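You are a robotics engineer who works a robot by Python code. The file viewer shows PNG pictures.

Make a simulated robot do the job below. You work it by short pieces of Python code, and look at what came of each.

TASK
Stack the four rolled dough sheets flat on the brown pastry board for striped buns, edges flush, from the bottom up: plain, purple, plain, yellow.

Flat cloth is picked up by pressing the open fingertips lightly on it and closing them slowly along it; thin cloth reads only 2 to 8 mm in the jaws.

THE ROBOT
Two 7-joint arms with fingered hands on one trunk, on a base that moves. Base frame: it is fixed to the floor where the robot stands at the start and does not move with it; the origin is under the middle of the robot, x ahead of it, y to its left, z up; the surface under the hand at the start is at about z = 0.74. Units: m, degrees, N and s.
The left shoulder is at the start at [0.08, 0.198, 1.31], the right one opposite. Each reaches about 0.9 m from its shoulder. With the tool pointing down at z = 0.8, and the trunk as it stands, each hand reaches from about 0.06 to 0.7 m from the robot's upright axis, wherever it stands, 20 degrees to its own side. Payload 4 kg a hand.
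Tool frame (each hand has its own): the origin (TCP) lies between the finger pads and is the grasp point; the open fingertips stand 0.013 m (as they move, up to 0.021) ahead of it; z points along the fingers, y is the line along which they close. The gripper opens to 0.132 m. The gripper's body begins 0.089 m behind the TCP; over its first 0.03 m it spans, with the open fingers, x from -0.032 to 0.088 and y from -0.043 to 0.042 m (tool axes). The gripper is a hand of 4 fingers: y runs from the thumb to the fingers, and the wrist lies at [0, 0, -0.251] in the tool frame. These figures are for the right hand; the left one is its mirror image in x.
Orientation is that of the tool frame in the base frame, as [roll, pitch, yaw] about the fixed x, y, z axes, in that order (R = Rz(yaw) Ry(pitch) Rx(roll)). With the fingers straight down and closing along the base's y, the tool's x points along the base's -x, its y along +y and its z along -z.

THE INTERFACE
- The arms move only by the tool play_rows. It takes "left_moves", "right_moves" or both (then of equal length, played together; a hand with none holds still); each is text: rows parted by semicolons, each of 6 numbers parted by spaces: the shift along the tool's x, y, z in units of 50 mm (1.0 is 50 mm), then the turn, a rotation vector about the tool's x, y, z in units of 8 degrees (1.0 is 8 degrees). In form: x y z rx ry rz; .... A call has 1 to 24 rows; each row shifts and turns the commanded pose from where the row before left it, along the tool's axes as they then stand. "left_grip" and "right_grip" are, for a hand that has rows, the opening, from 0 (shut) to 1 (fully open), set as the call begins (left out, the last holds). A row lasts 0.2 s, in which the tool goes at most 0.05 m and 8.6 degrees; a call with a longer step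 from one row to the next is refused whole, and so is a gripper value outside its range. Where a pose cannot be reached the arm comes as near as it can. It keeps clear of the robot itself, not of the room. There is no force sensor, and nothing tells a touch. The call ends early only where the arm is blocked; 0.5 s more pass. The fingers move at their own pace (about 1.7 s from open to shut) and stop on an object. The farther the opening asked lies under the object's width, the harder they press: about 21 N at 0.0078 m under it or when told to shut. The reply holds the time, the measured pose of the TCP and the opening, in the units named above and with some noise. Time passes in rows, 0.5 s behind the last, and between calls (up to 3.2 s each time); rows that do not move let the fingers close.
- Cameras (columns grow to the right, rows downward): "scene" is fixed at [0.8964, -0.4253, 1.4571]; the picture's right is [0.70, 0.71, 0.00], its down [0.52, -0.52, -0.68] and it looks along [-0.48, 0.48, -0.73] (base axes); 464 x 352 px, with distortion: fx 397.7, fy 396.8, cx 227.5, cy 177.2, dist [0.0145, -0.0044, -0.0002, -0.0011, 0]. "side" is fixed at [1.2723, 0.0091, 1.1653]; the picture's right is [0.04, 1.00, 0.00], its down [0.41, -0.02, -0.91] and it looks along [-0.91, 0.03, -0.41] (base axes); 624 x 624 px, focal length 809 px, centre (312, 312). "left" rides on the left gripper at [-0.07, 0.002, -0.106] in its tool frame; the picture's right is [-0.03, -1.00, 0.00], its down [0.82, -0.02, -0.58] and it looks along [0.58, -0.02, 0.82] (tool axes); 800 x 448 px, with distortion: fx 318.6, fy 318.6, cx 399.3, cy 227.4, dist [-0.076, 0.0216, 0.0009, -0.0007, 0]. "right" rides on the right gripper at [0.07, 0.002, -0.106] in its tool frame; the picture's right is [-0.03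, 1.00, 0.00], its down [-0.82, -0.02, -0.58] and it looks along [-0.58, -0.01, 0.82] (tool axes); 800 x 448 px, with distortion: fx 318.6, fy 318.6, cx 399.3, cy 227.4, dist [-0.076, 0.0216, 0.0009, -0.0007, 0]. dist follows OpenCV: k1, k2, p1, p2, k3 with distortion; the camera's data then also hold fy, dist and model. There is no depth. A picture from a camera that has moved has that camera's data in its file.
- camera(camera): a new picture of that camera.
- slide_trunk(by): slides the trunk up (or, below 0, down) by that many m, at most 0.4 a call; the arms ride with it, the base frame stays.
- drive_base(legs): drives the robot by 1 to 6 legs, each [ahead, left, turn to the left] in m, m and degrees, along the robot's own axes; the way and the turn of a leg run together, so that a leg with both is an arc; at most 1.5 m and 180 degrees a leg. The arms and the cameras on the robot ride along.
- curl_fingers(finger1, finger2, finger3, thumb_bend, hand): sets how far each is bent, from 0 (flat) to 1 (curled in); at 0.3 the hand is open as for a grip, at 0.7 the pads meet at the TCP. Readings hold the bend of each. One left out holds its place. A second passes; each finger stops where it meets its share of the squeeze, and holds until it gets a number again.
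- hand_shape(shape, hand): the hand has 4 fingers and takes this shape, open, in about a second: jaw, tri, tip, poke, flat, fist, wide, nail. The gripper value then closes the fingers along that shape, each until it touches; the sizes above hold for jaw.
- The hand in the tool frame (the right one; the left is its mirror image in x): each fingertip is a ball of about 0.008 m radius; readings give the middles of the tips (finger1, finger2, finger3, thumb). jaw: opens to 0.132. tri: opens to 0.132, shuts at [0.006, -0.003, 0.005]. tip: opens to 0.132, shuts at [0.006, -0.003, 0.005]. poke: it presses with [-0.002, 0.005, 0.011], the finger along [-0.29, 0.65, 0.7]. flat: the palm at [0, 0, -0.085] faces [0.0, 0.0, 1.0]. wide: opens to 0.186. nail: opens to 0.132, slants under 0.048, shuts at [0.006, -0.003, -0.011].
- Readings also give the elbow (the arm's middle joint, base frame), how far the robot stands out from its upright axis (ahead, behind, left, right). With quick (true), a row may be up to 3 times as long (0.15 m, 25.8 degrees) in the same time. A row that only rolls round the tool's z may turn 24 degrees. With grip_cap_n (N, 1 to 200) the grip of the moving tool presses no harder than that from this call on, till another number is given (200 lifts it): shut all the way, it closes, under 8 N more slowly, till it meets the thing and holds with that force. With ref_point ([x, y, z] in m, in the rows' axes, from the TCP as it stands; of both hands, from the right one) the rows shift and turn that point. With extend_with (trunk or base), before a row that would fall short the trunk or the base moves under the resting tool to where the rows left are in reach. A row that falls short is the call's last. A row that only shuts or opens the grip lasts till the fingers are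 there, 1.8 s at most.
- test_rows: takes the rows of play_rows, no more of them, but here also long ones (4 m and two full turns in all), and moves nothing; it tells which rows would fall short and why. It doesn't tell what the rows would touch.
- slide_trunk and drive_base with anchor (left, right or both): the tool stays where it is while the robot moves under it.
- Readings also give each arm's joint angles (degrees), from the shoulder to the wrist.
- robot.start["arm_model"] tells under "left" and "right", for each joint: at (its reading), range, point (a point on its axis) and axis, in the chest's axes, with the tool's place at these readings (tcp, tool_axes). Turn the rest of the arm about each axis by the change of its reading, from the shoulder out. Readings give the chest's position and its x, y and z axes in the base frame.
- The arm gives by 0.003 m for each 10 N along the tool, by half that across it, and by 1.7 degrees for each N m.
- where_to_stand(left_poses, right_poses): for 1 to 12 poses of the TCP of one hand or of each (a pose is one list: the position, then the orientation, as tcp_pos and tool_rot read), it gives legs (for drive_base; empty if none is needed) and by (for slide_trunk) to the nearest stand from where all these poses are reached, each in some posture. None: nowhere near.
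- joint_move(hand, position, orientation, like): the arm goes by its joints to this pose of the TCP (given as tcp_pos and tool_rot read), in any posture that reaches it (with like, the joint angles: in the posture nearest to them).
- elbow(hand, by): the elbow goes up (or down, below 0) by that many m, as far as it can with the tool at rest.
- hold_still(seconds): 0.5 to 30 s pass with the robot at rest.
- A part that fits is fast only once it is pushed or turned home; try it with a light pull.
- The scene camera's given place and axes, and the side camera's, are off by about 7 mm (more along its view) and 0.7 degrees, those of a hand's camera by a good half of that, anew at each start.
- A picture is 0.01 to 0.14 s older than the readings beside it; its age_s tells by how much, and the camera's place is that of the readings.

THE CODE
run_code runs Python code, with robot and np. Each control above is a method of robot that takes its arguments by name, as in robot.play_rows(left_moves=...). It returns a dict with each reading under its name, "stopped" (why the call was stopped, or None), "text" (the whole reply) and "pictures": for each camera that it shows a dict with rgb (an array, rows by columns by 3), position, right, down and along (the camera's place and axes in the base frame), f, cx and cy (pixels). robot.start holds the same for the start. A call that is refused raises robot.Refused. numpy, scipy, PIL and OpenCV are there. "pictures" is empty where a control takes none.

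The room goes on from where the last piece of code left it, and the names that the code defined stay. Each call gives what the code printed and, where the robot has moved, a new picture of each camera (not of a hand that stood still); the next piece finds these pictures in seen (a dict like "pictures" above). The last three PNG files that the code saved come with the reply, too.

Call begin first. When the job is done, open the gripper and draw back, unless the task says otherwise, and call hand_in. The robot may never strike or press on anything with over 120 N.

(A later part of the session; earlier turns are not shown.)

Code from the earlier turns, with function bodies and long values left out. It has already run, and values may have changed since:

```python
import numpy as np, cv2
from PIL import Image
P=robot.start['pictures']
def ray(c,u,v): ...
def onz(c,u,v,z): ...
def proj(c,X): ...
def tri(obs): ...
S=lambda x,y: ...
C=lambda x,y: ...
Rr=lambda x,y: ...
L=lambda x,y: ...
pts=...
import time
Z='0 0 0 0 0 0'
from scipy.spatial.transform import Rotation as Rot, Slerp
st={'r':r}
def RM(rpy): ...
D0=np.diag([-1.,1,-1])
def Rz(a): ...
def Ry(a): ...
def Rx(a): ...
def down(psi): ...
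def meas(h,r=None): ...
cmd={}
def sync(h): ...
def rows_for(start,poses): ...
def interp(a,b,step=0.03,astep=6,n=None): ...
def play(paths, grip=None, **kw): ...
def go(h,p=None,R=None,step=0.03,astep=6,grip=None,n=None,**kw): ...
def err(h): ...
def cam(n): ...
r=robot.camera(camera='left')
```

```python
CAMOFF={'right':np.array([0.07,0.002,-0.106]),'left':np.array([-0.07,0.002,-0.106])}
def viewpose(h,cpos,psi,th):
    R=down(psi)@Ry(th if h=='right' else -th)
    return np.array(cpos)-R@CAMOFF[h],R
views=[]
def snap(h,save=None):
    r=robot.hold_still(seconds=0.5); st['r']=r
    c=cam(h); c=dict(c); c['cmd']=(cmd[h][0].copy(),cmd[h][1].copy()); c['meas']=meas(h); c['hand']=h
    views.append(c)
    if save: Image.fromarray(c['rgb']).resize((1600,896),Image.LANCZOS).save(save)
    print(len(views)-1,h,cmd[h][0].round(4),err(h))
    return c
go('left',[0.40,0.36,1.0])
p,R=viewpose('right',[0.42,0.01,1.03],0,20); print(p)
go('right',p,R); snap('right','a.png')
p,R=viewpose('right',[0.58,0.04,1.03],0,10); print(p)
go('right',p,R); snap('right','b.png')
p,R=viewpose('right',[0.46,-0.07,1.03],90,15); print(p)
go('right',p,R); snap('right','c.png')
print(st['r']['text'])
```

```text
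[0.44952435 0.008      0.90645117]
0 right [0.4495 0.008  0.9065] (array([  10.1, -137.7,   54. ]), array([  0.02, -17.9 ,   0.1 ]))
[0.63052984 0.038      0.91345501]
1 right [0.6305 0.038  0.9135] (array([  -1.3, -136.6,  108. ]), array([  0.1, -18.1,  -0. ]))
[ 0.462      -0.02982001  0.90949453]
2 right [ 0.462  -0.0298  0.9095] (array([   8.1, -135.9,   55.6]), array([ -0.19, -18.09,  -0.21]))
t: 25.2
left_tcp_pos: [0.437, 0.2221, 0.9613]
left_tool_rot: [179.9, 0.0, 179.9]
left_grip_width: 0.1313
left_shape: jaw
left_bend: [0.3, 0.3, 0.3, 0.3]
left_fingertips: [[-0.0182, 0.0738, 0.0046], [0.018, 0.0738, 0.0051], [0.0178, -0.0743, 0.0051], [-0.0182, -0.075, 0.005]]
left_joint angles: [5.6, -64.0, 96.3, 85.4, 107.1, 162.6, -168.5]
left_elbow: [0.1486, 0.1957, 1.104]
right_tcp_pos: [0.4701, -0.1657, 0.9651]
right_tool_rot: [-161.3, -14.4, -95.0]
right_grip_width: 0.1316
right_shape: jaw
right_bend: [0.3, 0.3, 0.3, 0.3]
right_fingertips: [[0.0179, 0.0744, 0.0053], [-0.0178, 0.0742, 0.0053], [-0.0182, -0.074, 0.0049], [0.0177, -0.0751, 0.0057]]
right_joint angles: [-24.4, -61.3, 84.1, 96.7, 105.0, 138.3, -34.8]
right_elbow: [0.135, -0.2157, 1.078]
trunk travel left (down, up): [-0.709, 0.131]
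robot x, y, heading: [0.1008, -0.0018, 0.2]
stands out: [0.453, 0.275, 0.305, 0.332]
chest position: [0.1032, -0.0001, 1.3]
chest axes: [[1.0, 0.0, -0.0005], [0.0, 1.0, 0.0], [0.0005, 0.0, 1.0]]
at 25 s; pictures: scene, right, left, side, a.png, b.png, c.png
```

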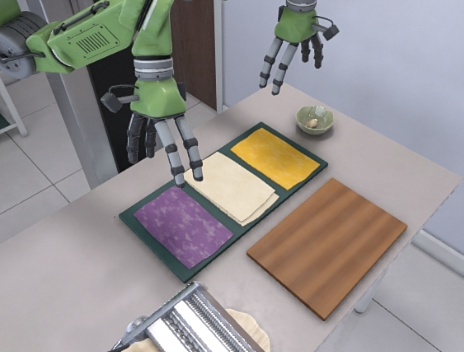

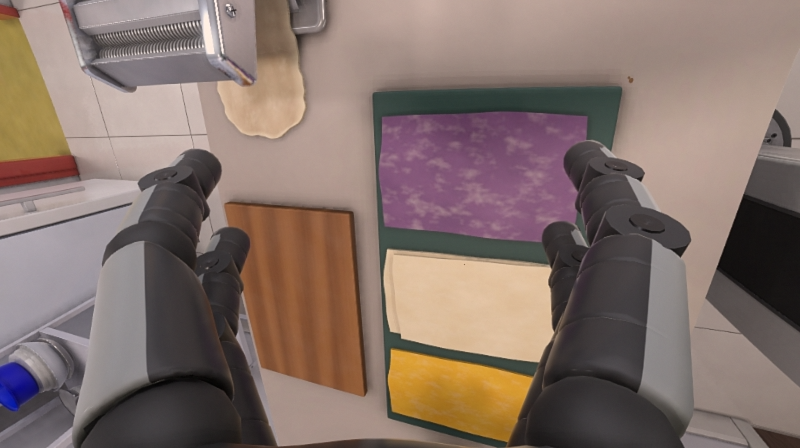

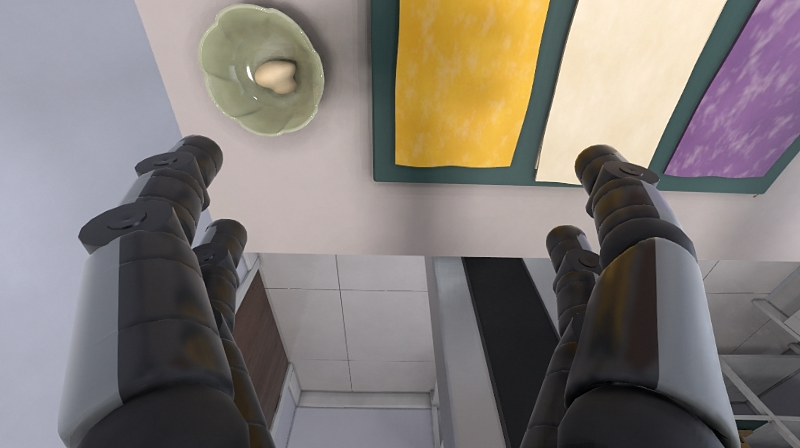

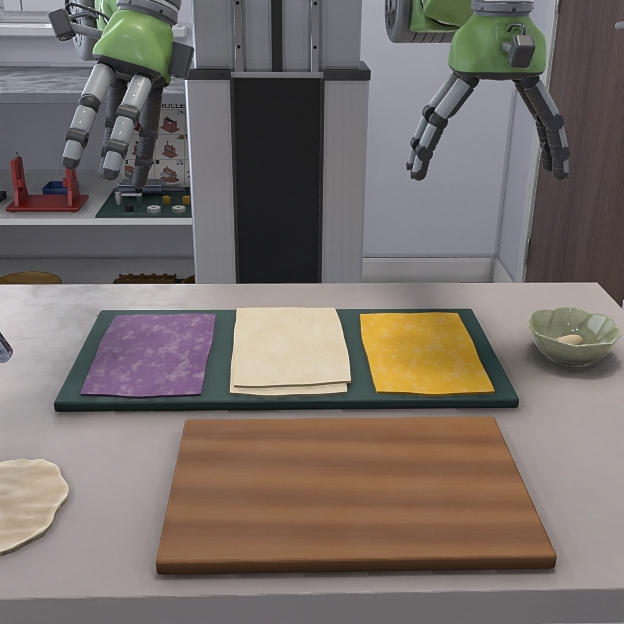

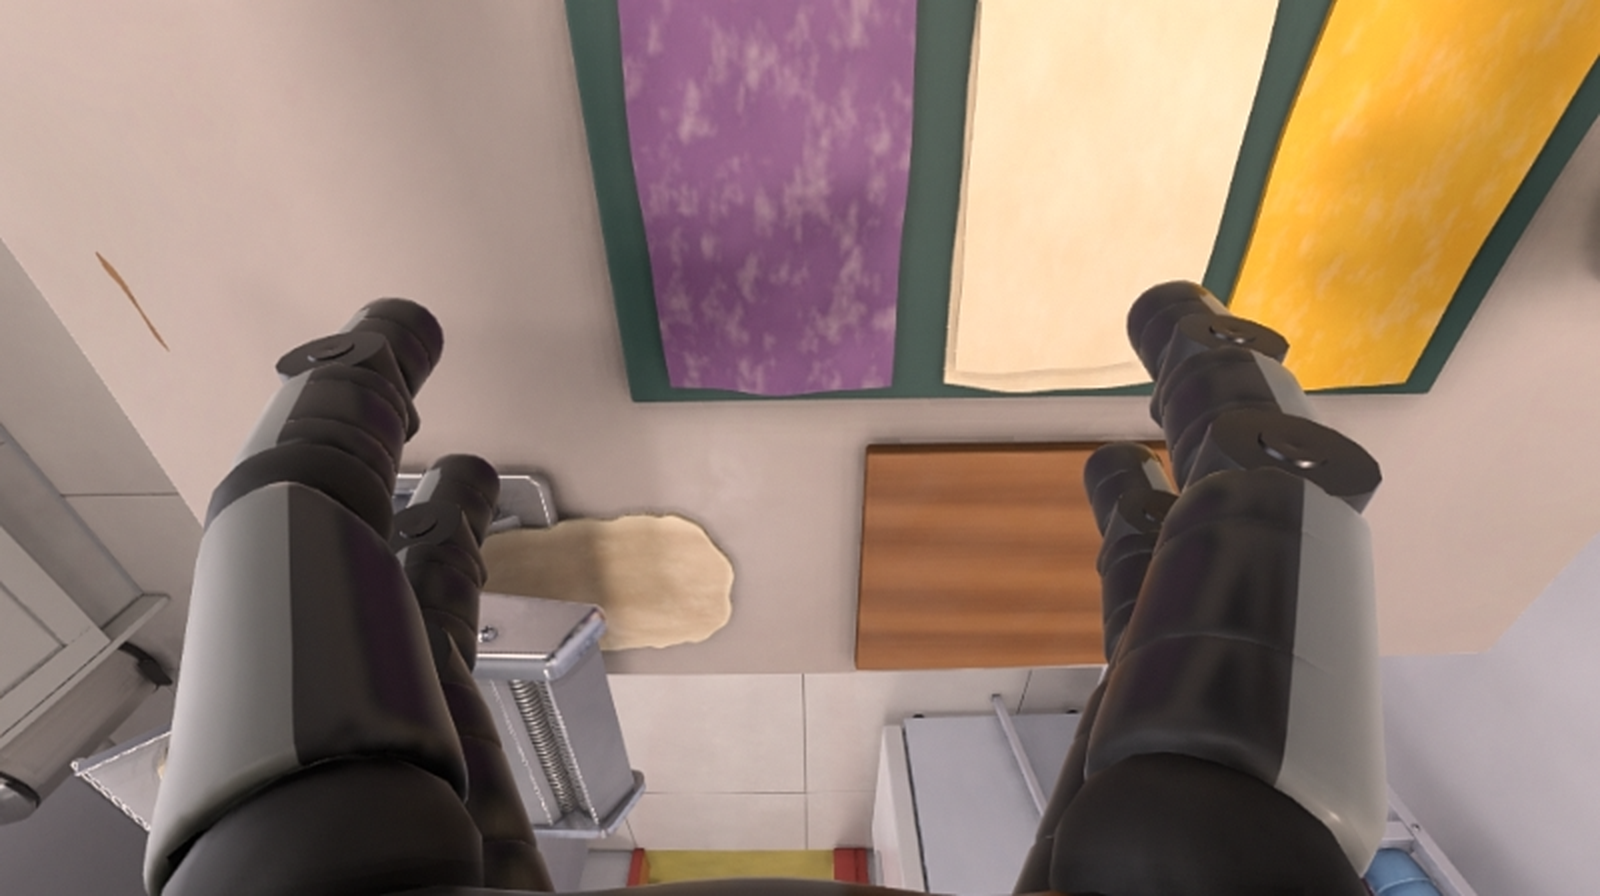

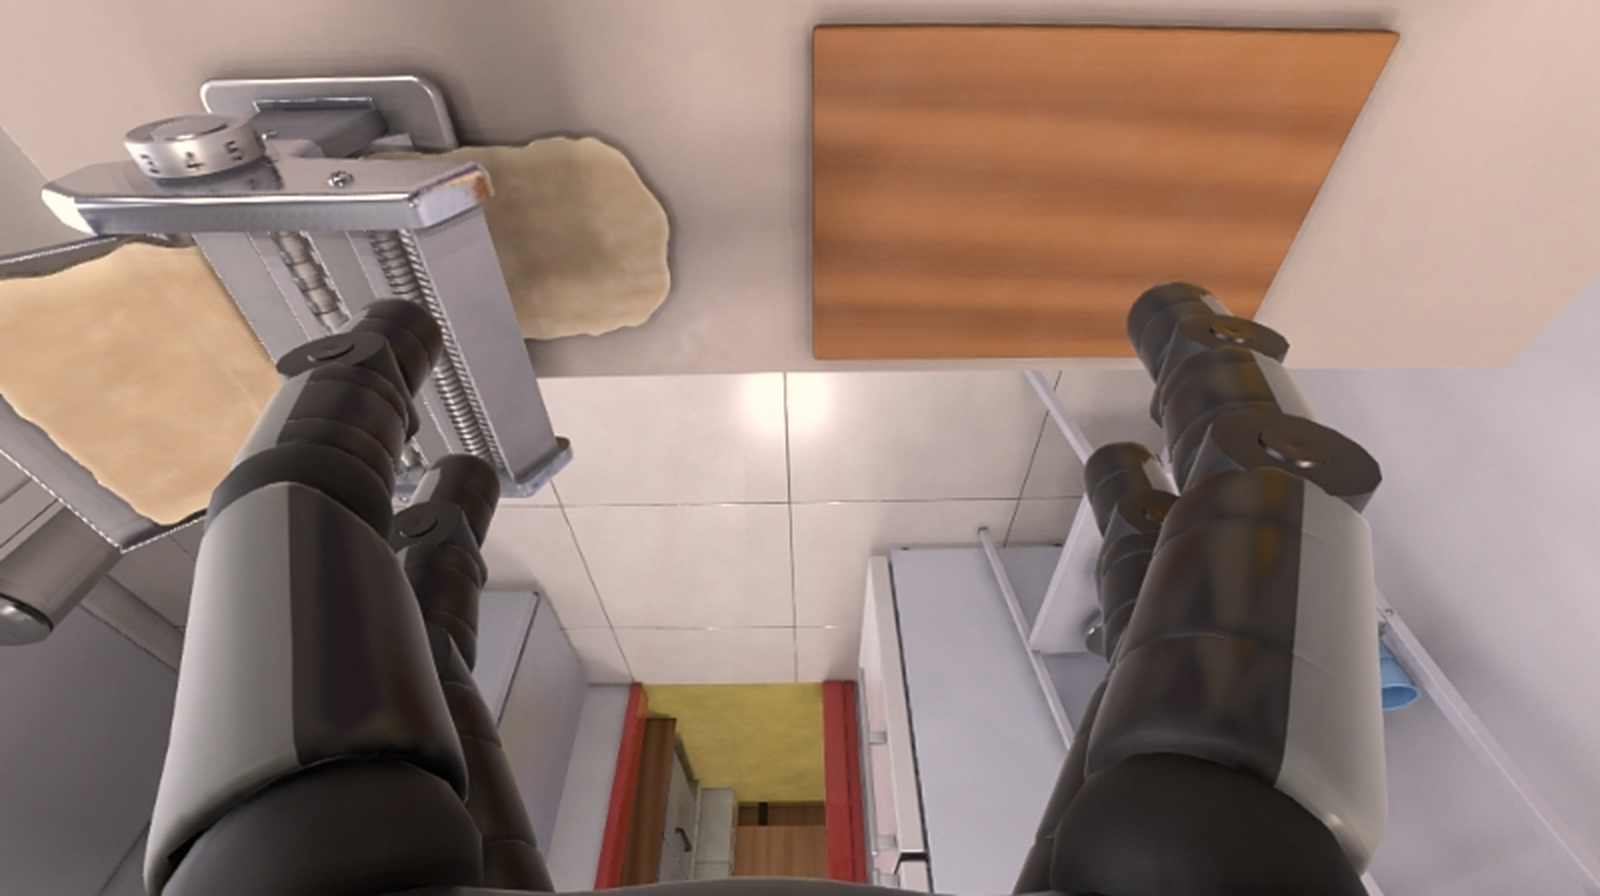

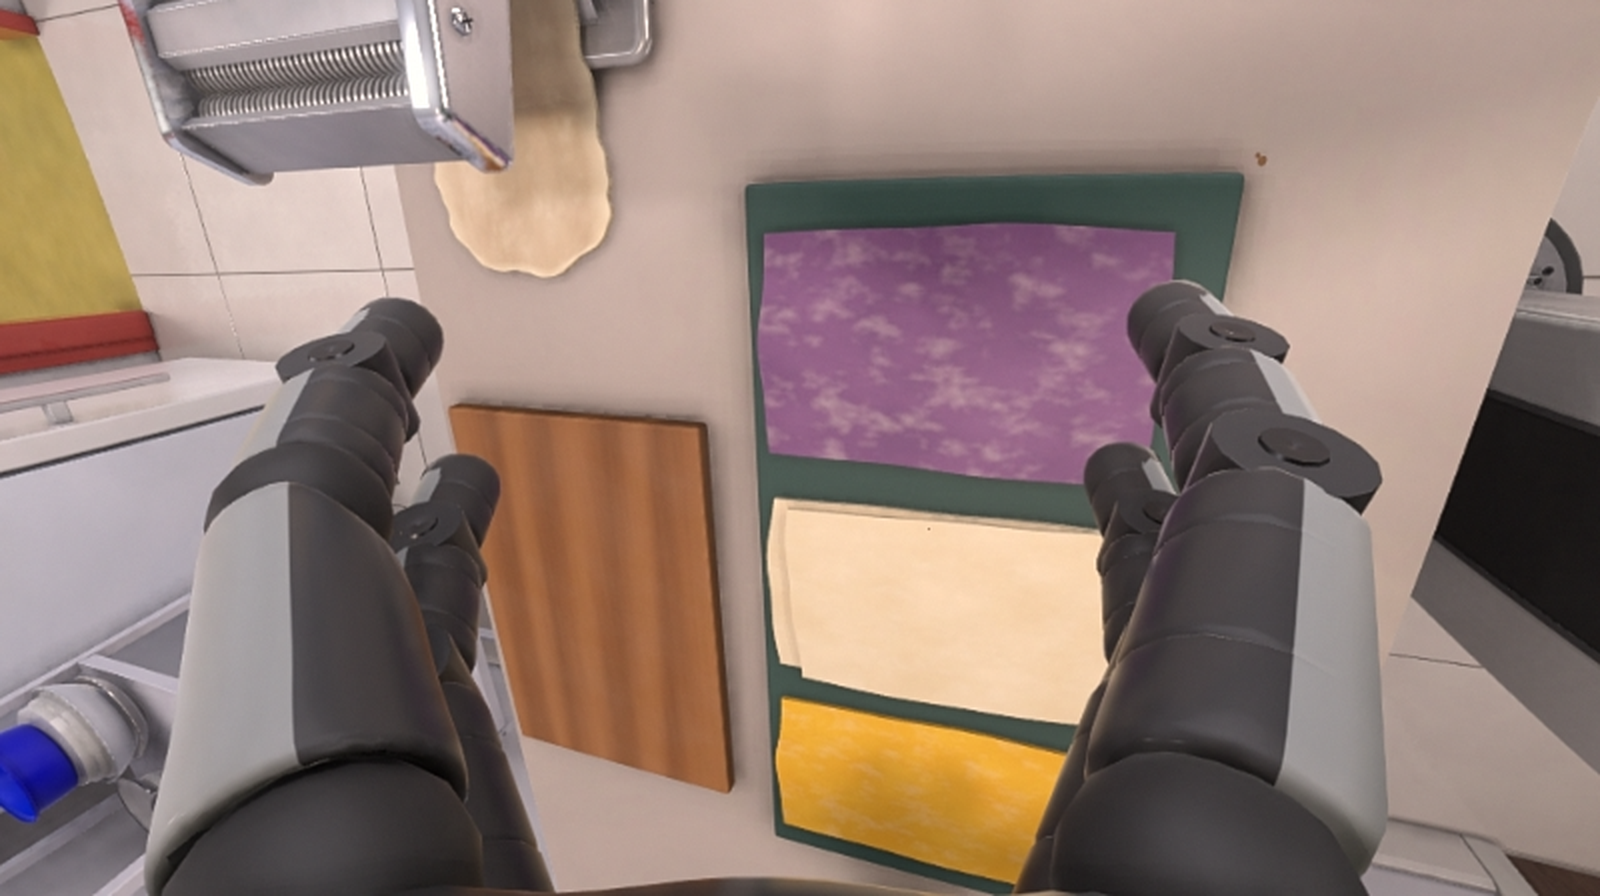

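```python
sync('left');sync('right')
t=robot.test_rows(left_moves='; '.join(rows_for(cmd['left'],interp(cmd['left'],([0.40,0.36,1.0],down(0))))))
print(t)
p,R=viewpose('right',[0.42,0.01,1.03],0,20)
t=robot.test_rows(right_moves='; '.join(rows_for(cmd['right'],interp(cmd['right'],(p,R)))))
print(t)
print('machine',tri([(P['side'],8,360),(P['scene'],193,283)]))
```

```text
{'stopped': None, 'text': "left hand would fall short: row 1, 2, 3, 4, 5 (row 1: the arm would meet the robot's body; short by 0.03 m and 0.0 degrees; no clear posture reaches the last pose from here; it does with the base -0.2 m ahead and 0.0 to the left; it does with the tool turned by [21.0, -21.0, 0.0] degrees about the base axes; with extend_with the robot looks for a place from which the rows are in reach)\nleft fingertips at the last pose, as now bent (base frame): [[0.417, 0.434, 0.994], [0.381, 0.434, 0.994], [0.381, 0.286, 0.994], [0.417, 0.285, 0.994]]", 'left hand would fall short': "row 1, 2, 3, 4, 5 (row 1: the arm would meet the robot's body; short by 0.03 m and 0.0 degrees; no clear posture reaches the last pose from here; it does with the base -0.2 m ahead and 0.0 to the left; it does with the tool turned by [21.0, -21.0, 0.0] degrees about the base axes; with extend_with the robot looks for a place from which the rows are in reach)", 'left fingertips at the last pose, as now bent (base frame)': [[0.417, 0.434, 0.994], [0.381, 0.434, 0.994], [0.381, 0.286, 0.994], [0.417, 0.285, 0.994]], 'pictures': {}}
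{'stopped': None, 'text': 'right hand would fall short: row 6, 7, 8, 9, 10, 11, 12, 13, 14, 16 (row 6: joint 3, 6 at its end (1 is at the shoulder); short by 0.008 m and 4.0 degrees; another posture of the arm reaches the last pose; with extend_with the robot looks for a place from which the rows are in reach)\nright fingertips at the last pose, as now bent (base frame): [[0.431, 0.081, 0.909], [0.464, 0.082, 0.897], [0.465, -0.066, 0.896], [0.431, -0.068, 0.908]]', 'right hand would fall short': 'row 6, 7, 8, 9, 10, 11, 12, 13, 14, 16 (row 6: joint 3, 6 at its end (1 is at the shoulder); short by 0.008 m and 4.0 degrees; another posture of the arm reaches the last pose; with extend_with the robot looks for a place from which the rows are in reach)', 'right fingertips at the last pose, as now bent (base frame)': [[0.431, 0.081, 0.909], [0.464, 0.082, 0.897], [0.465, -0.066, 0.896], [0.431, -0.068, 0.908]], 'pictures': {}}
machine (array([ 0.62052111, -0.23682388,  0.83171335]), [1.2, 1.2])
at 25 s; pictures: scene, side
```

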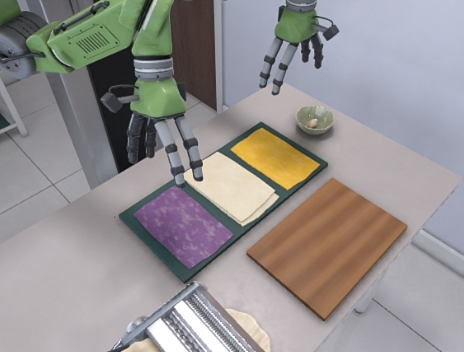

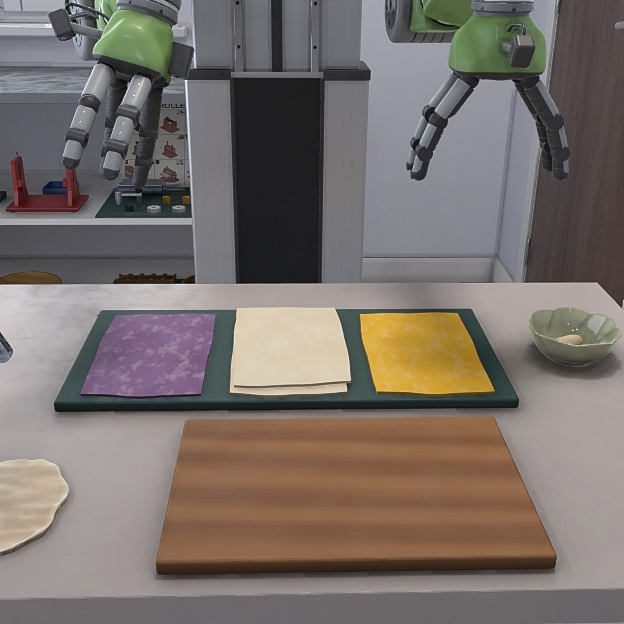

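```python
def test(paths,verbose=True):
    a={h+'_moves':'; '.join(rows_for(cmd[h],ps)) for h,ps in paths.items()}
    t=robot.test_rows(**a)
    bad=[k+': '+str(v) for k,v in t.items() if 'short' in k and v and not str(v).startswith('no')]
    if bad and verbose: print(bad)
    return not bad,t
def play(paths,grip=None,check=True,**kw):
    n=len(next(iter(paths.values())))
    for i in range(0,n,24):
        a=dict(kw)
        if check:
            ok,t=test({h:ps[i:i+24] for h,ps in paths.items()})
            if not ok: raise RuntimeError('would fall short')
        for h,ps in paths.items():
            a[h+'_moves']='; '.join(rows_for(cmd[h],ps[i:i+24]))
            if grip and h in grip and i==0: a[h+'_grip']=grip[h]
        r=robot.play_rows(**a); st['r']=r
        for h,ps in paths.items():
            q=ps[i:i+24][-1]; cmd[h]=(np.array(q[0],float),q[1])
        big=any(np.linalg.norm(err(h)[0])>8 or np.linalg.norm(err(h)[1])>3 for h in paths)
        if r['stopped'] or big or 'short' in r['text']:
            print('STOPPED',r['stopped'],[err(h) for h in paths]); print(r['text'])
            for h in paths: sync(h)
            raise RuntimeError('stopped')
    return r
r=robot.slide_trunk(by=0.12); st['r']=r; print(r['text'])
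sync('left');sync('right')
print(test({'left':interp(cmd['left'],([0.44,0.36,1.0],down(0)))}))
print(test({'right':interp(cmd['right'],([0.46,-0.05,0.95],down(0)))}))
```

```text
t: 27.1
left_tcp_pos: [0.4378, 0.2229, 1.0802]
left_tool_rot: [179.9, 0.0, 179.9]
left_grip_width: 0.1313
left_shape: jaw
left_bend: [0.3, 0.3, 0.3, 0.3]
left_fingertips: [[-0.0182, 0.0738, 0.0046], [0.018, 0.0738, 0.0051], [0.0178, -0.0743, 0.0051], [-0.0182, -0.075, 0.005]]
left_joint angles: [5.6, -63.5, 95.9, 85.7, 105.9, 163.8, -169.8]
left_elbow: [0.1493, 0.1935, 1.2194]
right_tcp_pos: [0.4702, -0.1667, 1.085]
right_tool_rot: [-161.4, -14.4, -95.0]
right_grip_width: 0.1316
right_shape: jaw
right_bend: [0.3, 0.3, 0.3, 0.3]
right_fingertips: [[0.0179, 0.0744, 0.0053], [-0.0178, 0.0742, 0.0053], [-0.0182, -0.074, 0.0049], [0.0177, -0.0751, 0.0057]]
right_joint angles: [-24.3, -61.9, 84.8, 96.4, 105.3, 137.9, -34.5]
right_elbow: [0.1366, -0.2176, 1.1974]
trunk travel left (down, up): [-0.829, 0.011]
robot x, y, heading: [0.1008, -0.0018, 0.2]
stands out: [0.454, 0.275, 0.306, 0.332]
chest position: [0.1029, -0.0004, 1.4174]
chest axes: [[1.0, 0.0, -0.0006], [0.0, 1.0, -0.0001], [0.0006, 0.0001, 1.0]]
["left hand would fall short: row 1, 2, 3, 4, 5, 6 (row 1: the arm would meet the robot's body; short by 0.026 m and 0.0 degrees; another posture of the arm reaches the last pose; with extend_with the robot looks for a place from which the rows are in reach)"]
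(False, {'stopped': None, 'text': "left hand would fall short: row 1, 2, 3, 4, 5, 6 (row 1: the arm would meet the robot's body; short by 0.026 m and 0.0 degrees; another posture of the arm reaches the last pose; with extend_with the robot looks for a place from which the rows are in reach)\nleft fingertips at the last pose, as now bent (base frame): [[0.457, 0.433, 0.995], [0.421, 0.433, 0.995], [0.422, 0.285, 0.995], [0.458, 0.284, 0.995]]", 'left hand would fall short': "row 1, 2, 3, 4, 5, 6 (row 1: the arm would meet the robot's body; short by 0.026 m and 0.0 degrees; another posture of the arm reaches the last pose; with extend_with the robot looks for a place from which the rows are in reach)", 'left fingertips at the last pose, as now bent (base frame)': [[0.457, 0.433, 0.995], [0.421, 0.433, 0.995], [0.422, 0.285, 0.995], [0.458, 0.284, 0.995]], 'pictures': {}})
(True, {'stopped': None, 'text': 'every row is in reach\nright fingertips at the last pose, as now bent (base frame): [[0.443, 0.025, 0.946], [0.479, 0.025, 0.946], [0.479, -0.123, 0.946], [0.443, -0.124, 0.946]]', 'every row is in reach': '', 'right fingertips at the last pose, as now bent (base frame)': [[0.443, 0.025, 0.946], [0.479, 0.025, 0.946], [0.479, -0.123, 0.946], [0.443, -0.124, 0.946]], 'pictures': {}})
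at 27 s; pictures: scene, right, left, side
```

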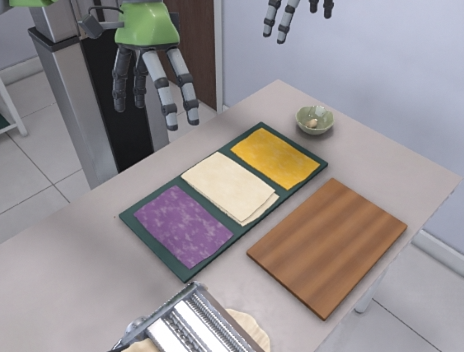

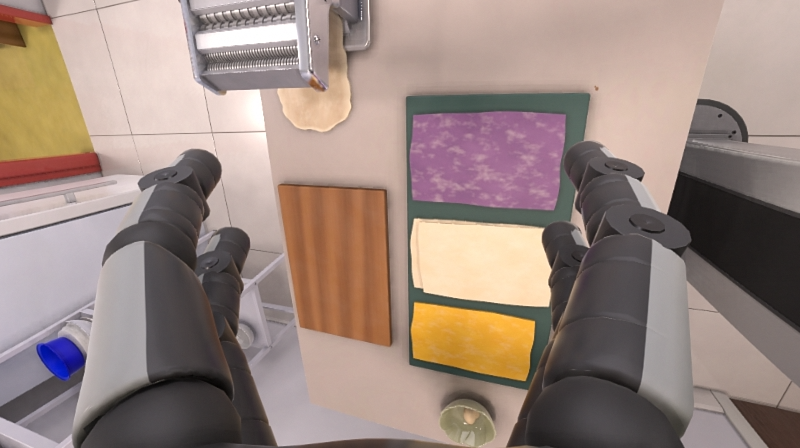

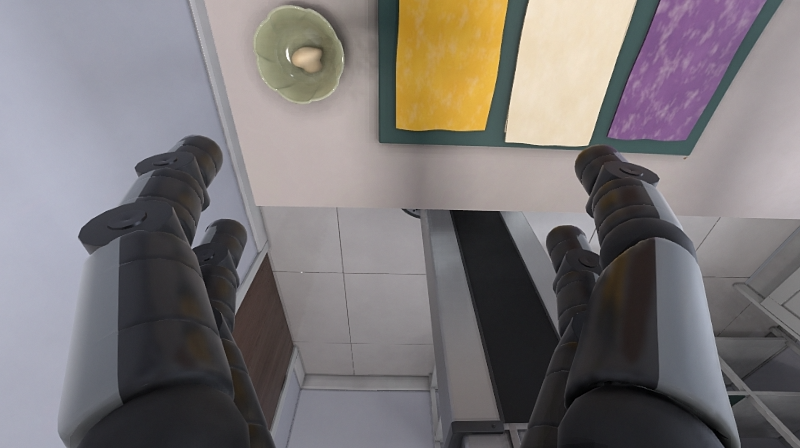

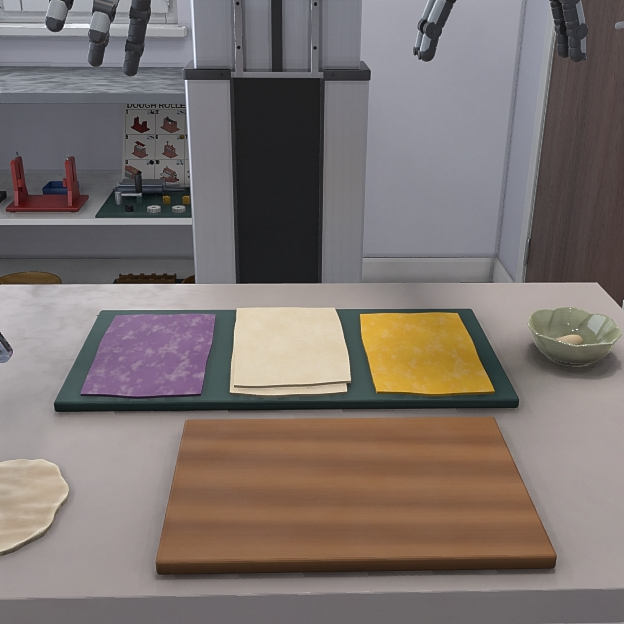

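```python
print('wall base',onz(P['side'],520,283,0.0), onz(seen['left'],270,250,0),onz(seen['left'],300,345,0))
go('left',[0.53,0.225,1.0],down(0))
go('left',[0.53,0.31,0.99],down(0))
print(err('left'),st['r']['left_joint angles'])
views.clear()
p,R=viewpose('right',[0.46,-0.06,1.03],90,15)
go('right',p,R); snap('right','a.png');print(st['r']['right_joint angles'])
p,R=viewpose('right',[0.42,0.01,1.03],0,20)
go('right',p,R); snap('right','b.png');print(st['r']['right_joint angles'])
p,R=viewpose('right',[0.58,0.04,1.03],0,10)
go('right',p,R); snap('right','c.png');print(st['r']['right_joint angles'])
```

```text
wall base [-1.56953995  0.91458333  0.        ] [-0.48223072  0.82585528  0.        ] [-1.25608836  0.80363218  0.        ]
(array([-1.2,  0.9,  0.9]), array([-0.1,  0.1,  0. ])) [18.0, -30.7, 77.5, 60.3, 128.7, 136.5, -159.4]
0 right [ 0.462  -0.0198  0.9095] (array([0.7, 2.9, 2.2]), array([-0.  , -0.1 , -0.07]))
[-41.1, -22.3, 58.2, 62.8, 115.2, 138.5, -14.5]
1 right [0.4495 0.008  0.9065] (array([0.7, 0.3, 2.4]), array([ 0.09,  0.1 , -0.03]))
[-30.2, -8.2, 42.7, 63.1, 126.5, 153.0, 58.8]
2 right [0.6305 0.038  0.9135] (array([1.6, 2.6, 1. ]), array([-0. , -0. ,  0.4]))
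[-25.7, 33.2, 14.6, 42.3, 141.8, 122.8, 73.2]
at 39 s; pictures: scene, right, left, side, a.png, b.png, c.png
```

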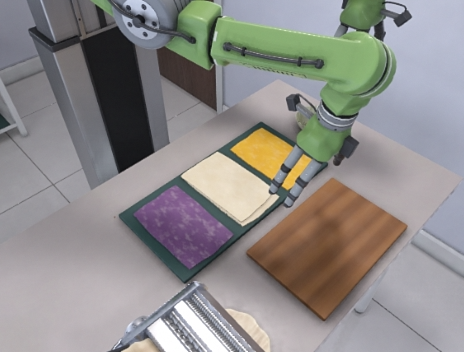

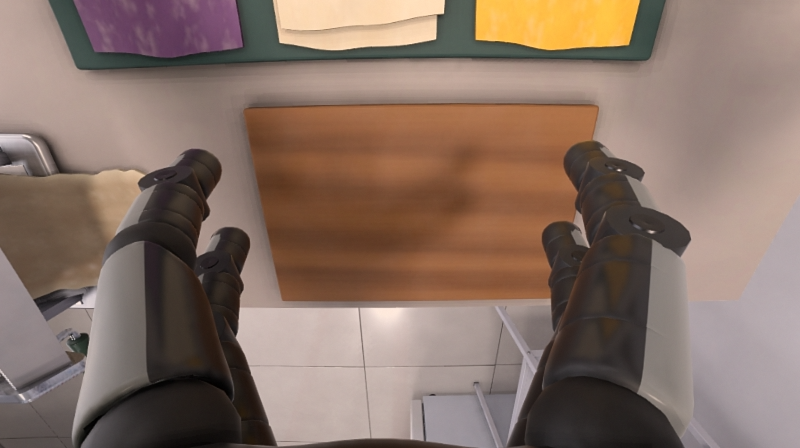

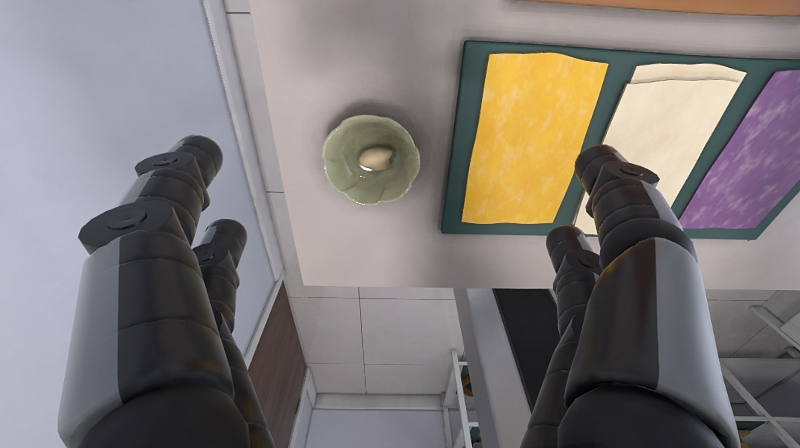

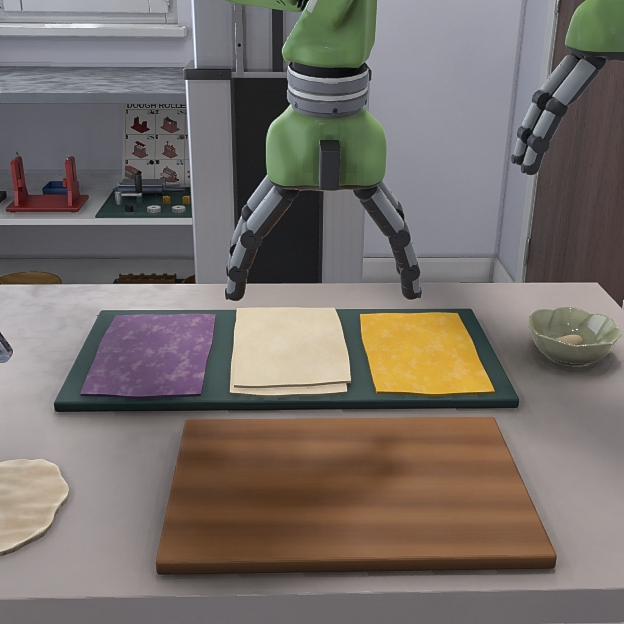

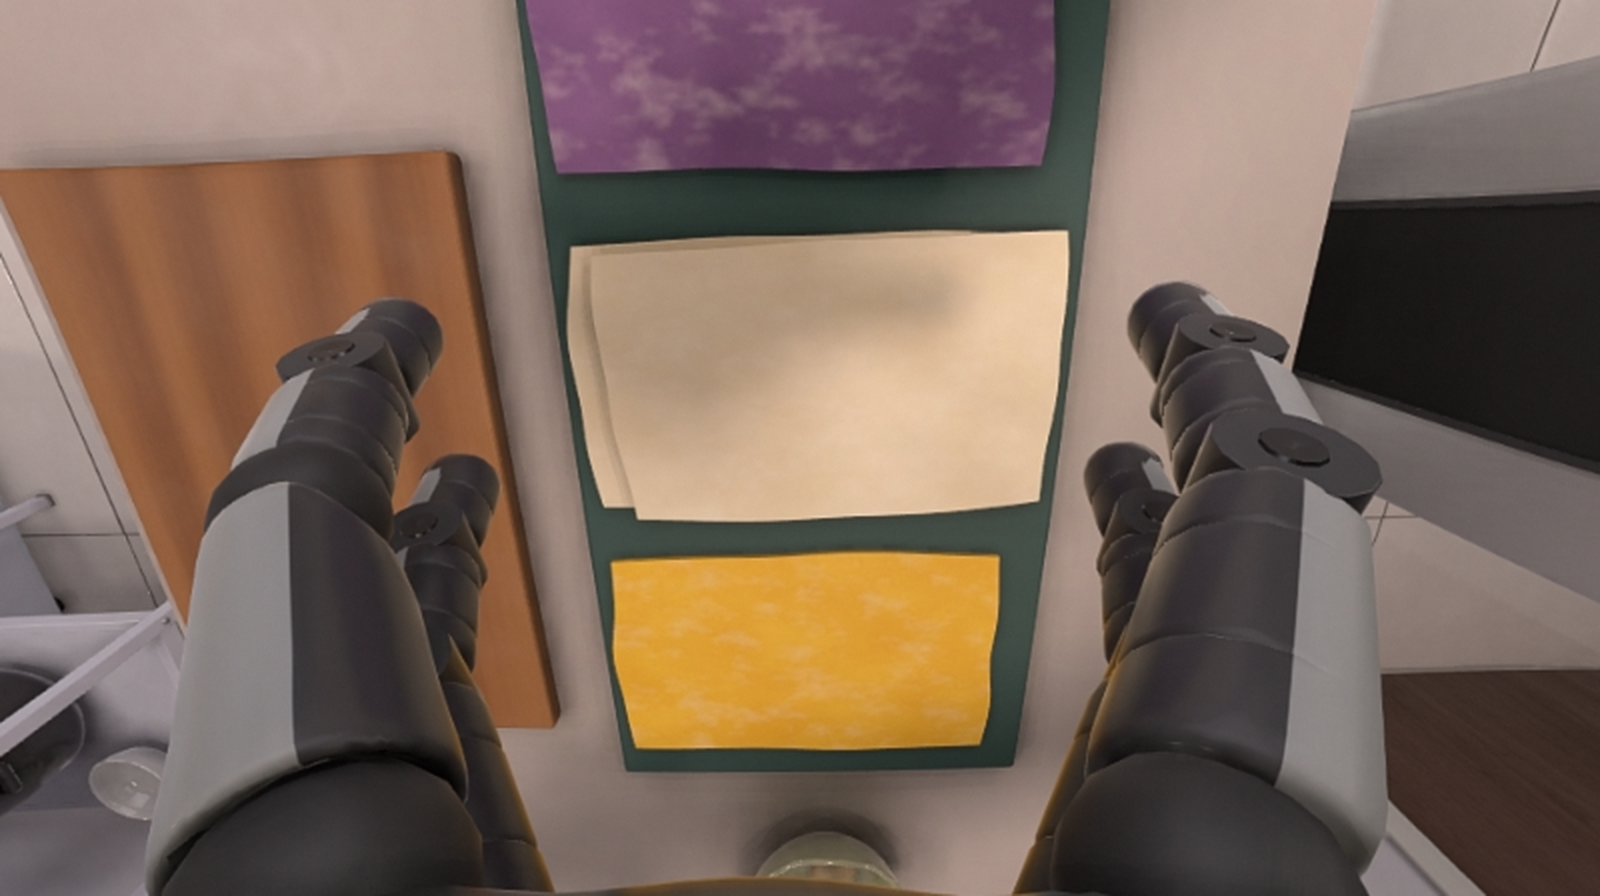

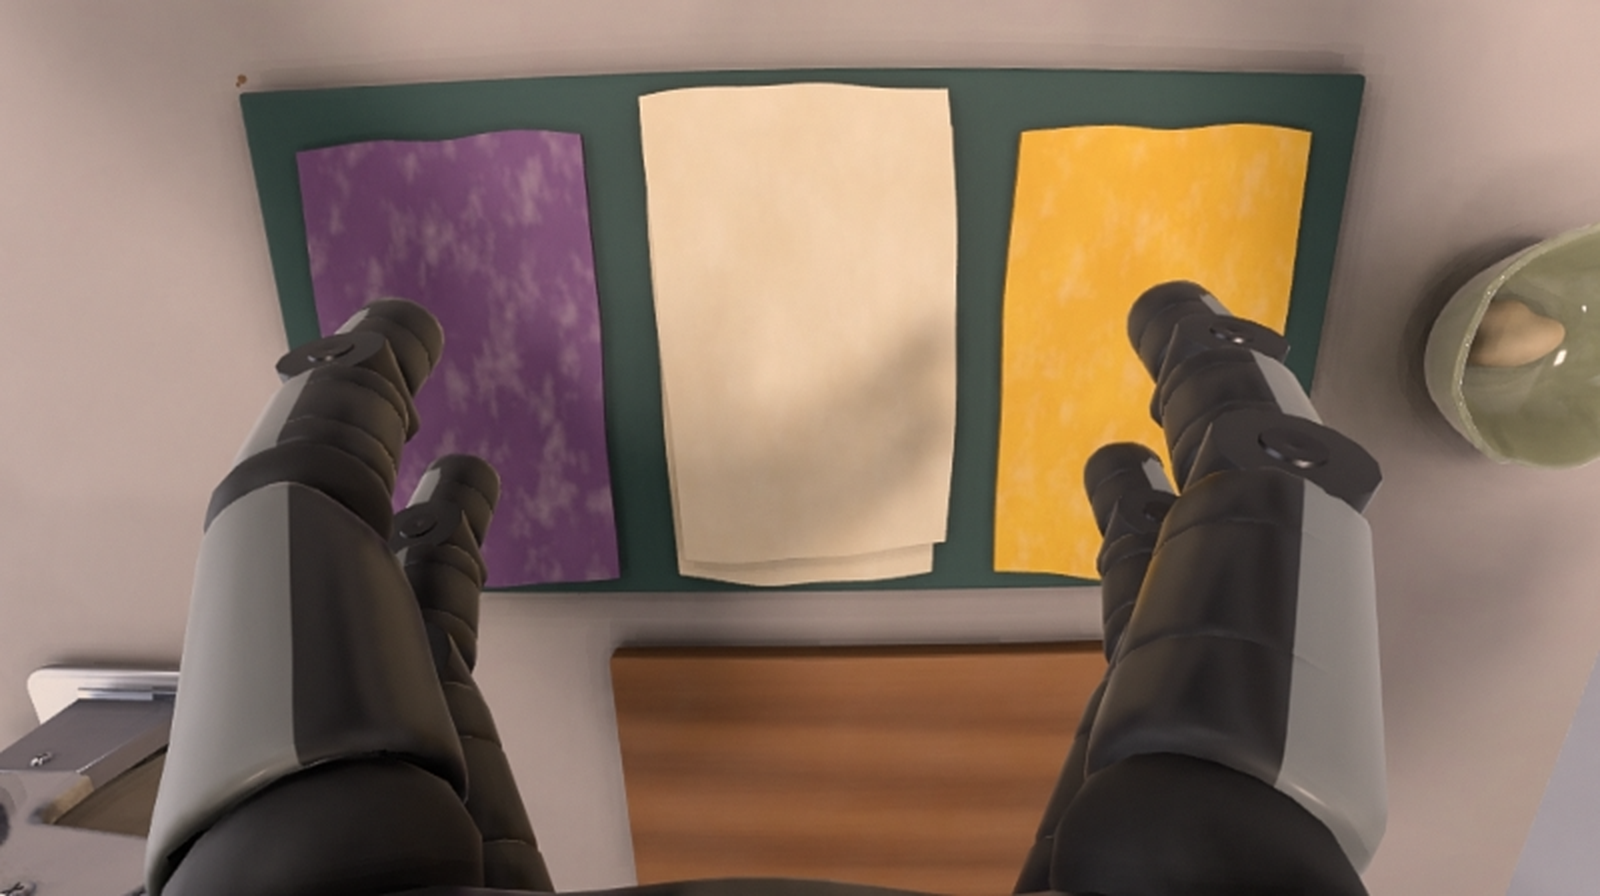

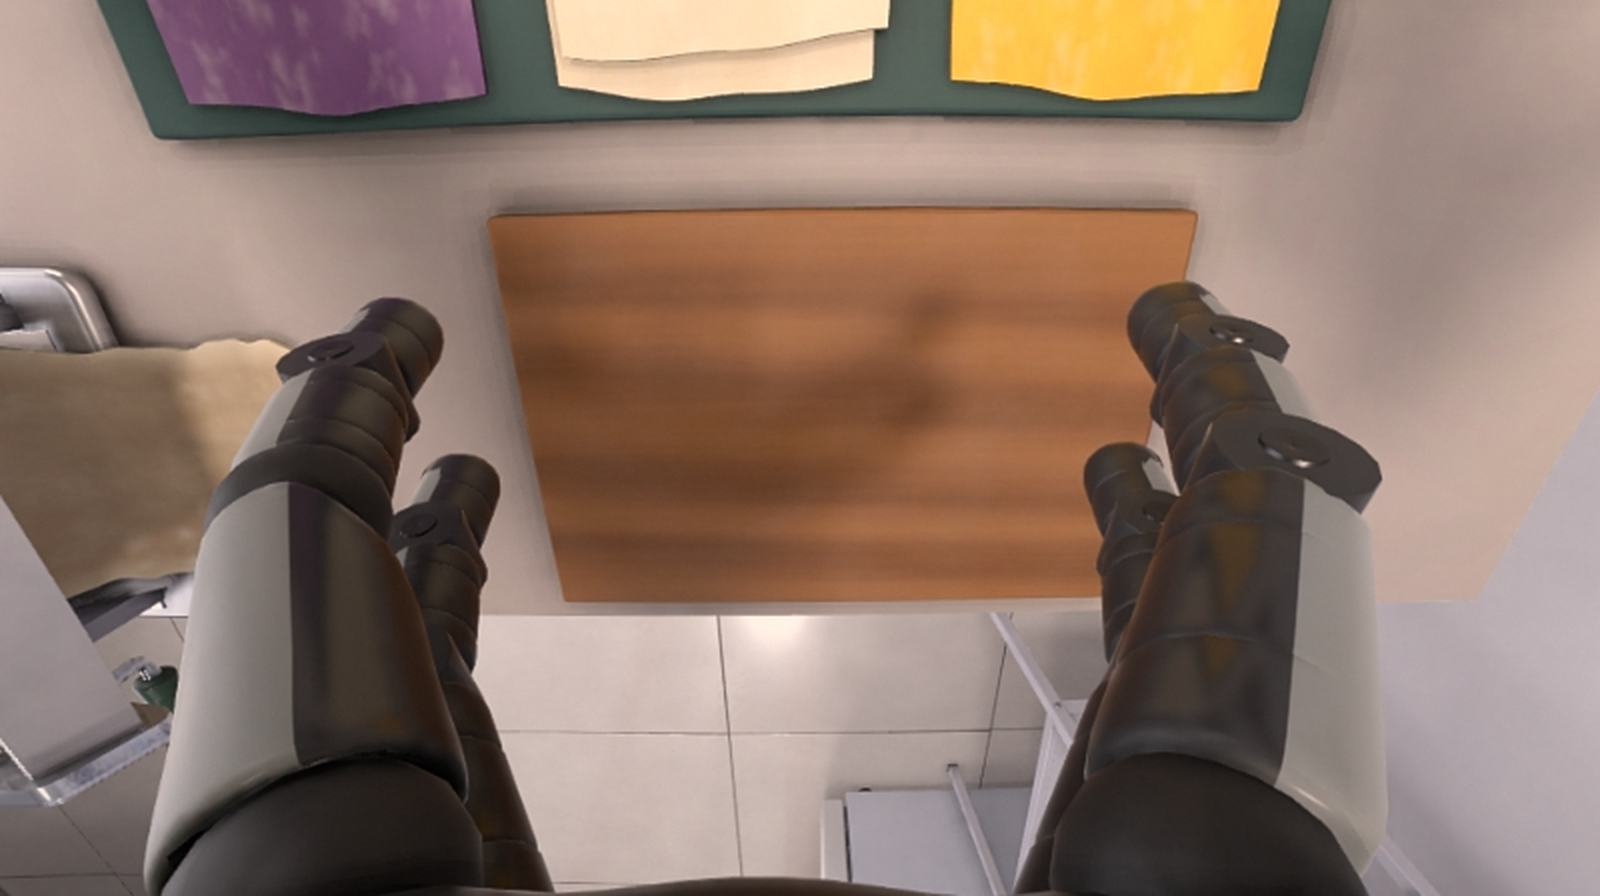

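```python
from scipy.optimize import least_squares
obs=[] # (camdict, name, u, v, ptname)
names={id(P[k]):k for k in P}
for k,o in pts.items():
    for c,u,v in o: obs.append((c,names[id(c)],u,v,k))
def addv(c,name,d,s=2):
    for k,(x,y) in d.items(): obs.append((c,name,(x+.5)/s-.5,(y+.5)/s-.5,k))
addv(views[0],'right',{'pu_f+':(557,173),'pu_n+':(1042,165),'pl2_f-':(570,246),'pl_f-':(592,254),'pl_n-':(1068,231),'pl_n+':(1039,500),'pl_f+':(637,519),'pl2_f+':(604,507),'ye_f-':(611,562),'ye_n-':(999,556),'ye_n+':(981,744),'ye_f+':(634,747),'mat_f+':(626,770),'mat_n+':(1013,766),'bd_n-':(447,153),'bd_n+':(553,727)})
addv(views[1],'right',{'mat_n-':(240,94),'mat_n+':(1365,75),'pu_n-':(296,152),'pu_n+':(580,134),'pu_f+':(619,578),'pl_n-':(639,97),'pl_n+':(948,89),'pl_f-':(686,560),'pl_f+':(946,541),'pl2_f-':(679,573),'pl2_f+':(932,571),'ye_n-':(1021,131),'ye_n+':(1311,132),'ye_f-':(994,571),'bd_n-':(611,658)})
addv(views[2],'right',{'pu_f-':(190,103),'pu_f+':(486,94),'pl_f-':(563,58),'pl_f+':(889,27),'pl2_f-':(559,86),'pl2_f+':(872,79),'ye_f-':(951,79),'ye_f+':(1258,89),'mat_f-':(155,139),'mat_f+':(1300,121),'bd_n-':(487,217),'bd_n+':(1198,212),'bd_f-':(564,601)})
lv=dict(seen['left'])
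addv(lv,'left',{'ye_f+':(489,54),'ye_f-':(608,63),'ye_n+':(462,222),'ye_n-':(553,222),'mat_f+':(464,40),'mat_n+':(441,233),'pl2_f+':(636,66),'pl2_f-':(747,72),'mat_n-':(757,239)},1)
def adj(c,d):
    R=np.array([c['right'],c['down'],c['along']]).T
    U,_,Vt=np.linalg.svd(R); R=U@Vt
    R2=R@Rot.from_rotvec(d[3:]).as_matrix()
    o=dict(c); o['position']=np.array(c['position'])+R@d[:3]; o['right'],o['down'],o['along']=R2.T
    return o
def runBA():
    global CAL,PT
    cn=['scene','side','right','left']; pn=sorted({o[4] for o in obs})
    vs=[];[vs.append(id(o[0])) for o in obs if o[1] in('left','right') and id(o[0]) not in vs]
    X0=np.array([tri([(o[0],o[2],o[3]) for o in obs if o[4]==k])[0] for k in pn])
    groups={}
    for o in obs: groups.setdefault(id(o[0]),[]).append(o)
    def un(x): return x[:24].reshape(4,6),x[24:24+6*len(vs)].reshape(-1,6),x[24+6*len(vs):].reshape(-1,3)
    def f(x):
        D,V,X=un(x); res=[]
        for g,os_ in groups.items():
            d=D[cn.index(os_[0][1])].copy()
            if g in vs: d=d+V[vs.index(g)]
            c=adj(os_[0][0],d)
            res.append(((proj(c,[X[pn.index(o[4])] for o in os_])-np.array([[o[2],o[3]] for o in os_]))/0.6).ravel())
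        sg=np.array([[.006]*3+[.008]*3]*2+[[.003]*3+[.005]*3]*2)
        res.append((D/sg).ravel()); res.append((V/np.array([.001]*3+[.0015]*3)).ravel())
        for grp in (['mat'],['bd'],['pu','ye','pl2'],['pl']):
            ii=[i for i,k in enumerate(pn) if k.split('_')[0] in grp]
            res.append((X[ii,2]-X[ii,2].mean())/0.0003)
        return np.concatenate(res)
    s=least_squares(f,np.concatenate([np.zeros(24+6*len(vs)),X0.ravel()]),loss='soft_l1',x_scale=0.001)
    D,V,X=un(s.x); CAL=dict(zip(cn,D)); PT=dict(zip(pn,X))
    cov=np.linalg.inv(s.jac.T@s.jac); sd=np.sqrt(np.diag(cov))
    for k in cn: print(k,(CAL[k][:3]*1000).round(1),np.degrees(CAL[k][3:]).round(2))
    print((V*1000).round(1))
    for k,sx in zip(pn,un(sd)[2]): print(k,PT[k].round(4),(sx*1000).round(1))
    print('rms',np.sqrt(np.mean(s.fun[:2*len(obs)]**2))*0.6)
runBA()
# fingertip check
for h in ['right','left']:
    c=adj(P[h],CAL[h]); p=np.array(robot.start[h+'_tcp_pos']);R=RM(robot.start[h+'_tool_rot'])
    T=np.array([[.018,.074,.005],[-.018,.074,.005],[-.018,-.074,.005],[.018,-.074,.005]])
    print(h,proj(c,p+T@R.T).round(1).tolist(),proj(P[h],p+T@R.T).round(1).tolist())
```

```text
scene [ 1.5 -1.8 -4.6] [ 0.04 -0.26 -0.09]
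side [-2.6  1.  -5.4] [ 0.11  0.14 -0.44]
right [2.7 2.1 0.4] [-0.11  0.16 -0.15]
left [0.3 3.1 2.6] [-0.15 -0.01  0.12]
[[ 1.  -0.3 -0.3  0.4  0.8 -0.1]
 [-0.7 -0.2  0.3  0.  -0.1 -1. ]
 [ 0.1 -0.  -0.  -0.5  0.3 -1.1]
 [-0.9  0.5 -0.  -0.2 -0.6  0.4]
 [ 0.1 -0.   0.4  0.1 -0.1  0.5]
 [ 0.8  0.5 -0.1 -0.2  0.1  1.3]]
bd_f+ [0.8037 0.2109 0.7537] [1.8 1.6 2.4]
bd_f- [ 0.8032 -0.0886  0.7537] [1.6 1.3 2.4]
bd_n+ [0.6065 0.2114 0.7537] [1.3 1.4 2.4]
bd_n- [ 0.6046 -0.0873  0.7537] [1.1 1.  2.4]
mat_f+ [0.5703 0.2466 0.7522] [1.3 1.4 2.4]
mat_f- [ 0.5676 -0.2223  0.7523] [1.2 1.3 2.4]
mat_n+ [0.3412 0.248  0.7521] [1.4 1.4 2.4]
mat_n- [ 0.3394 -0.2213  0.7522] [1.2 1.4 2.4]
pl2_f+ [0.5572 0.072  0.7569] [1.  1.  2.3]
pl2_f- [ 0.5567 -0.048   0.7568] [1.  0.9 2.3]
pl_f+ [0.5407 0.0773 0.7596] [1.  1.  2.4]
pl_f- [ 0.5476 -0.0439  0.7596] [1.  1.  2.4]
pl_n+ [0.3497 0.0719 0.7594] [1.1 1.1 2.4]
pl_n- [ 0.3503 -0.0504  0.7596] [1.1 1.  2.4]
pu_f+ [ 0.5585 -0.0769  0.7568] [1.  1.  2.3]
pu_f- [ 0.5562 -0.1982  0.7568] [1.1 1.2 2.4]
pu_n+ [ 0.3622 -0.0758  0.7569] [1.1 1.1 2.3]
pu_n- [ 0.3636 -0.1979  0.7569] [1.1 1.3 2.4]
ye_f+ [0.56   0.223  0.7569] [1.2 1.3 2.3]
ye_f- [0.5578 0.102  0.7568] [1.  1.  2.3]
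ye_n+ [0.3637 0.2245 0.7569] [1.3 1.4 2.4]
ye_n- [0.3648 0.102  0.7568] [1.1 1.1 2.4]
rms 0.37080919114728184
right [[584.5, 155.5], [560.5, 231.0], [232.9, 237.5], [204.0, 164.3]] [[591.5, 161.3], [566.8, 235.8], [240.0, 243.1], [212.0, 170.9]]
left [[226.2, 232.1], [199.1, 154.0], [594.0, 162.6], [564.2, 238.1]] [[230.0, 239.5], [204.2, 164.1], [590.9, 173.2], [562.0, 246.0]]
at 39 s; pictures: none, as the robot has not moved
```

```python
cmd['right']=(cmd['right'][0]+np.array([.001,.0019,.0019]),cmd['right'][1])
go('right',[0.68,0.06,0.85],down(0),grip=0.35)
go('right',[0.68,0.06,0.776],down(0),step=0.015)
ims=[]
for z in np.arange(0.774,0.7625,-0.001):
    r=go('right',[0.68,0.06,z])
    c=cam('right'); s=cam('side'); ims.append((z,c,s))
    print(round(z,4),err('right'),r['right_grip_width'],np.array(r['right_fingertips'])[:,1:].T.tolist(),r['right_joint angles'],r['chest position'][2])
Image.fromarray(s['rgb'][330:560,220:480]).resize((1040,920),Image.LANCZOS).save('a.png')
go('right',[0.68,0.06,0.775])
```

```text
['right hand would fall short: row 1, 2, 3, 4, 5 (row 1: the arm is stretched; short by 0.008 m and 0.0 degrees; the last pose is in reach with the trunk moved by -0.2 m; with extend_with the robot looks for a place from which the rows are in reach)']
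Traceback (most recent call last):
  File "code10", line 4, in <module>
    go('right',[0.68,0.06,0.776],down(0),step=0.015)
    ~~^^^^^^^^^^^^^^^^^^^^^^^^^^^^^^^^^^^^^^^^^^^^^^
  File "code4", line 45, in go
    return play({h:interp(cmd[h],(p,R),step,astep,n)},{h:grip} if grip is not None else None,**kw)
  File "code7", line 14, in play
    if not ok: raise RuntimeError('would fall short')
               ^^^^^^^^^^^^^^^^^^^^^^^^^^^^^^^^^^^^^^
RuntimeError: would fall short
at 41 s; pictures: scene, right, side
```

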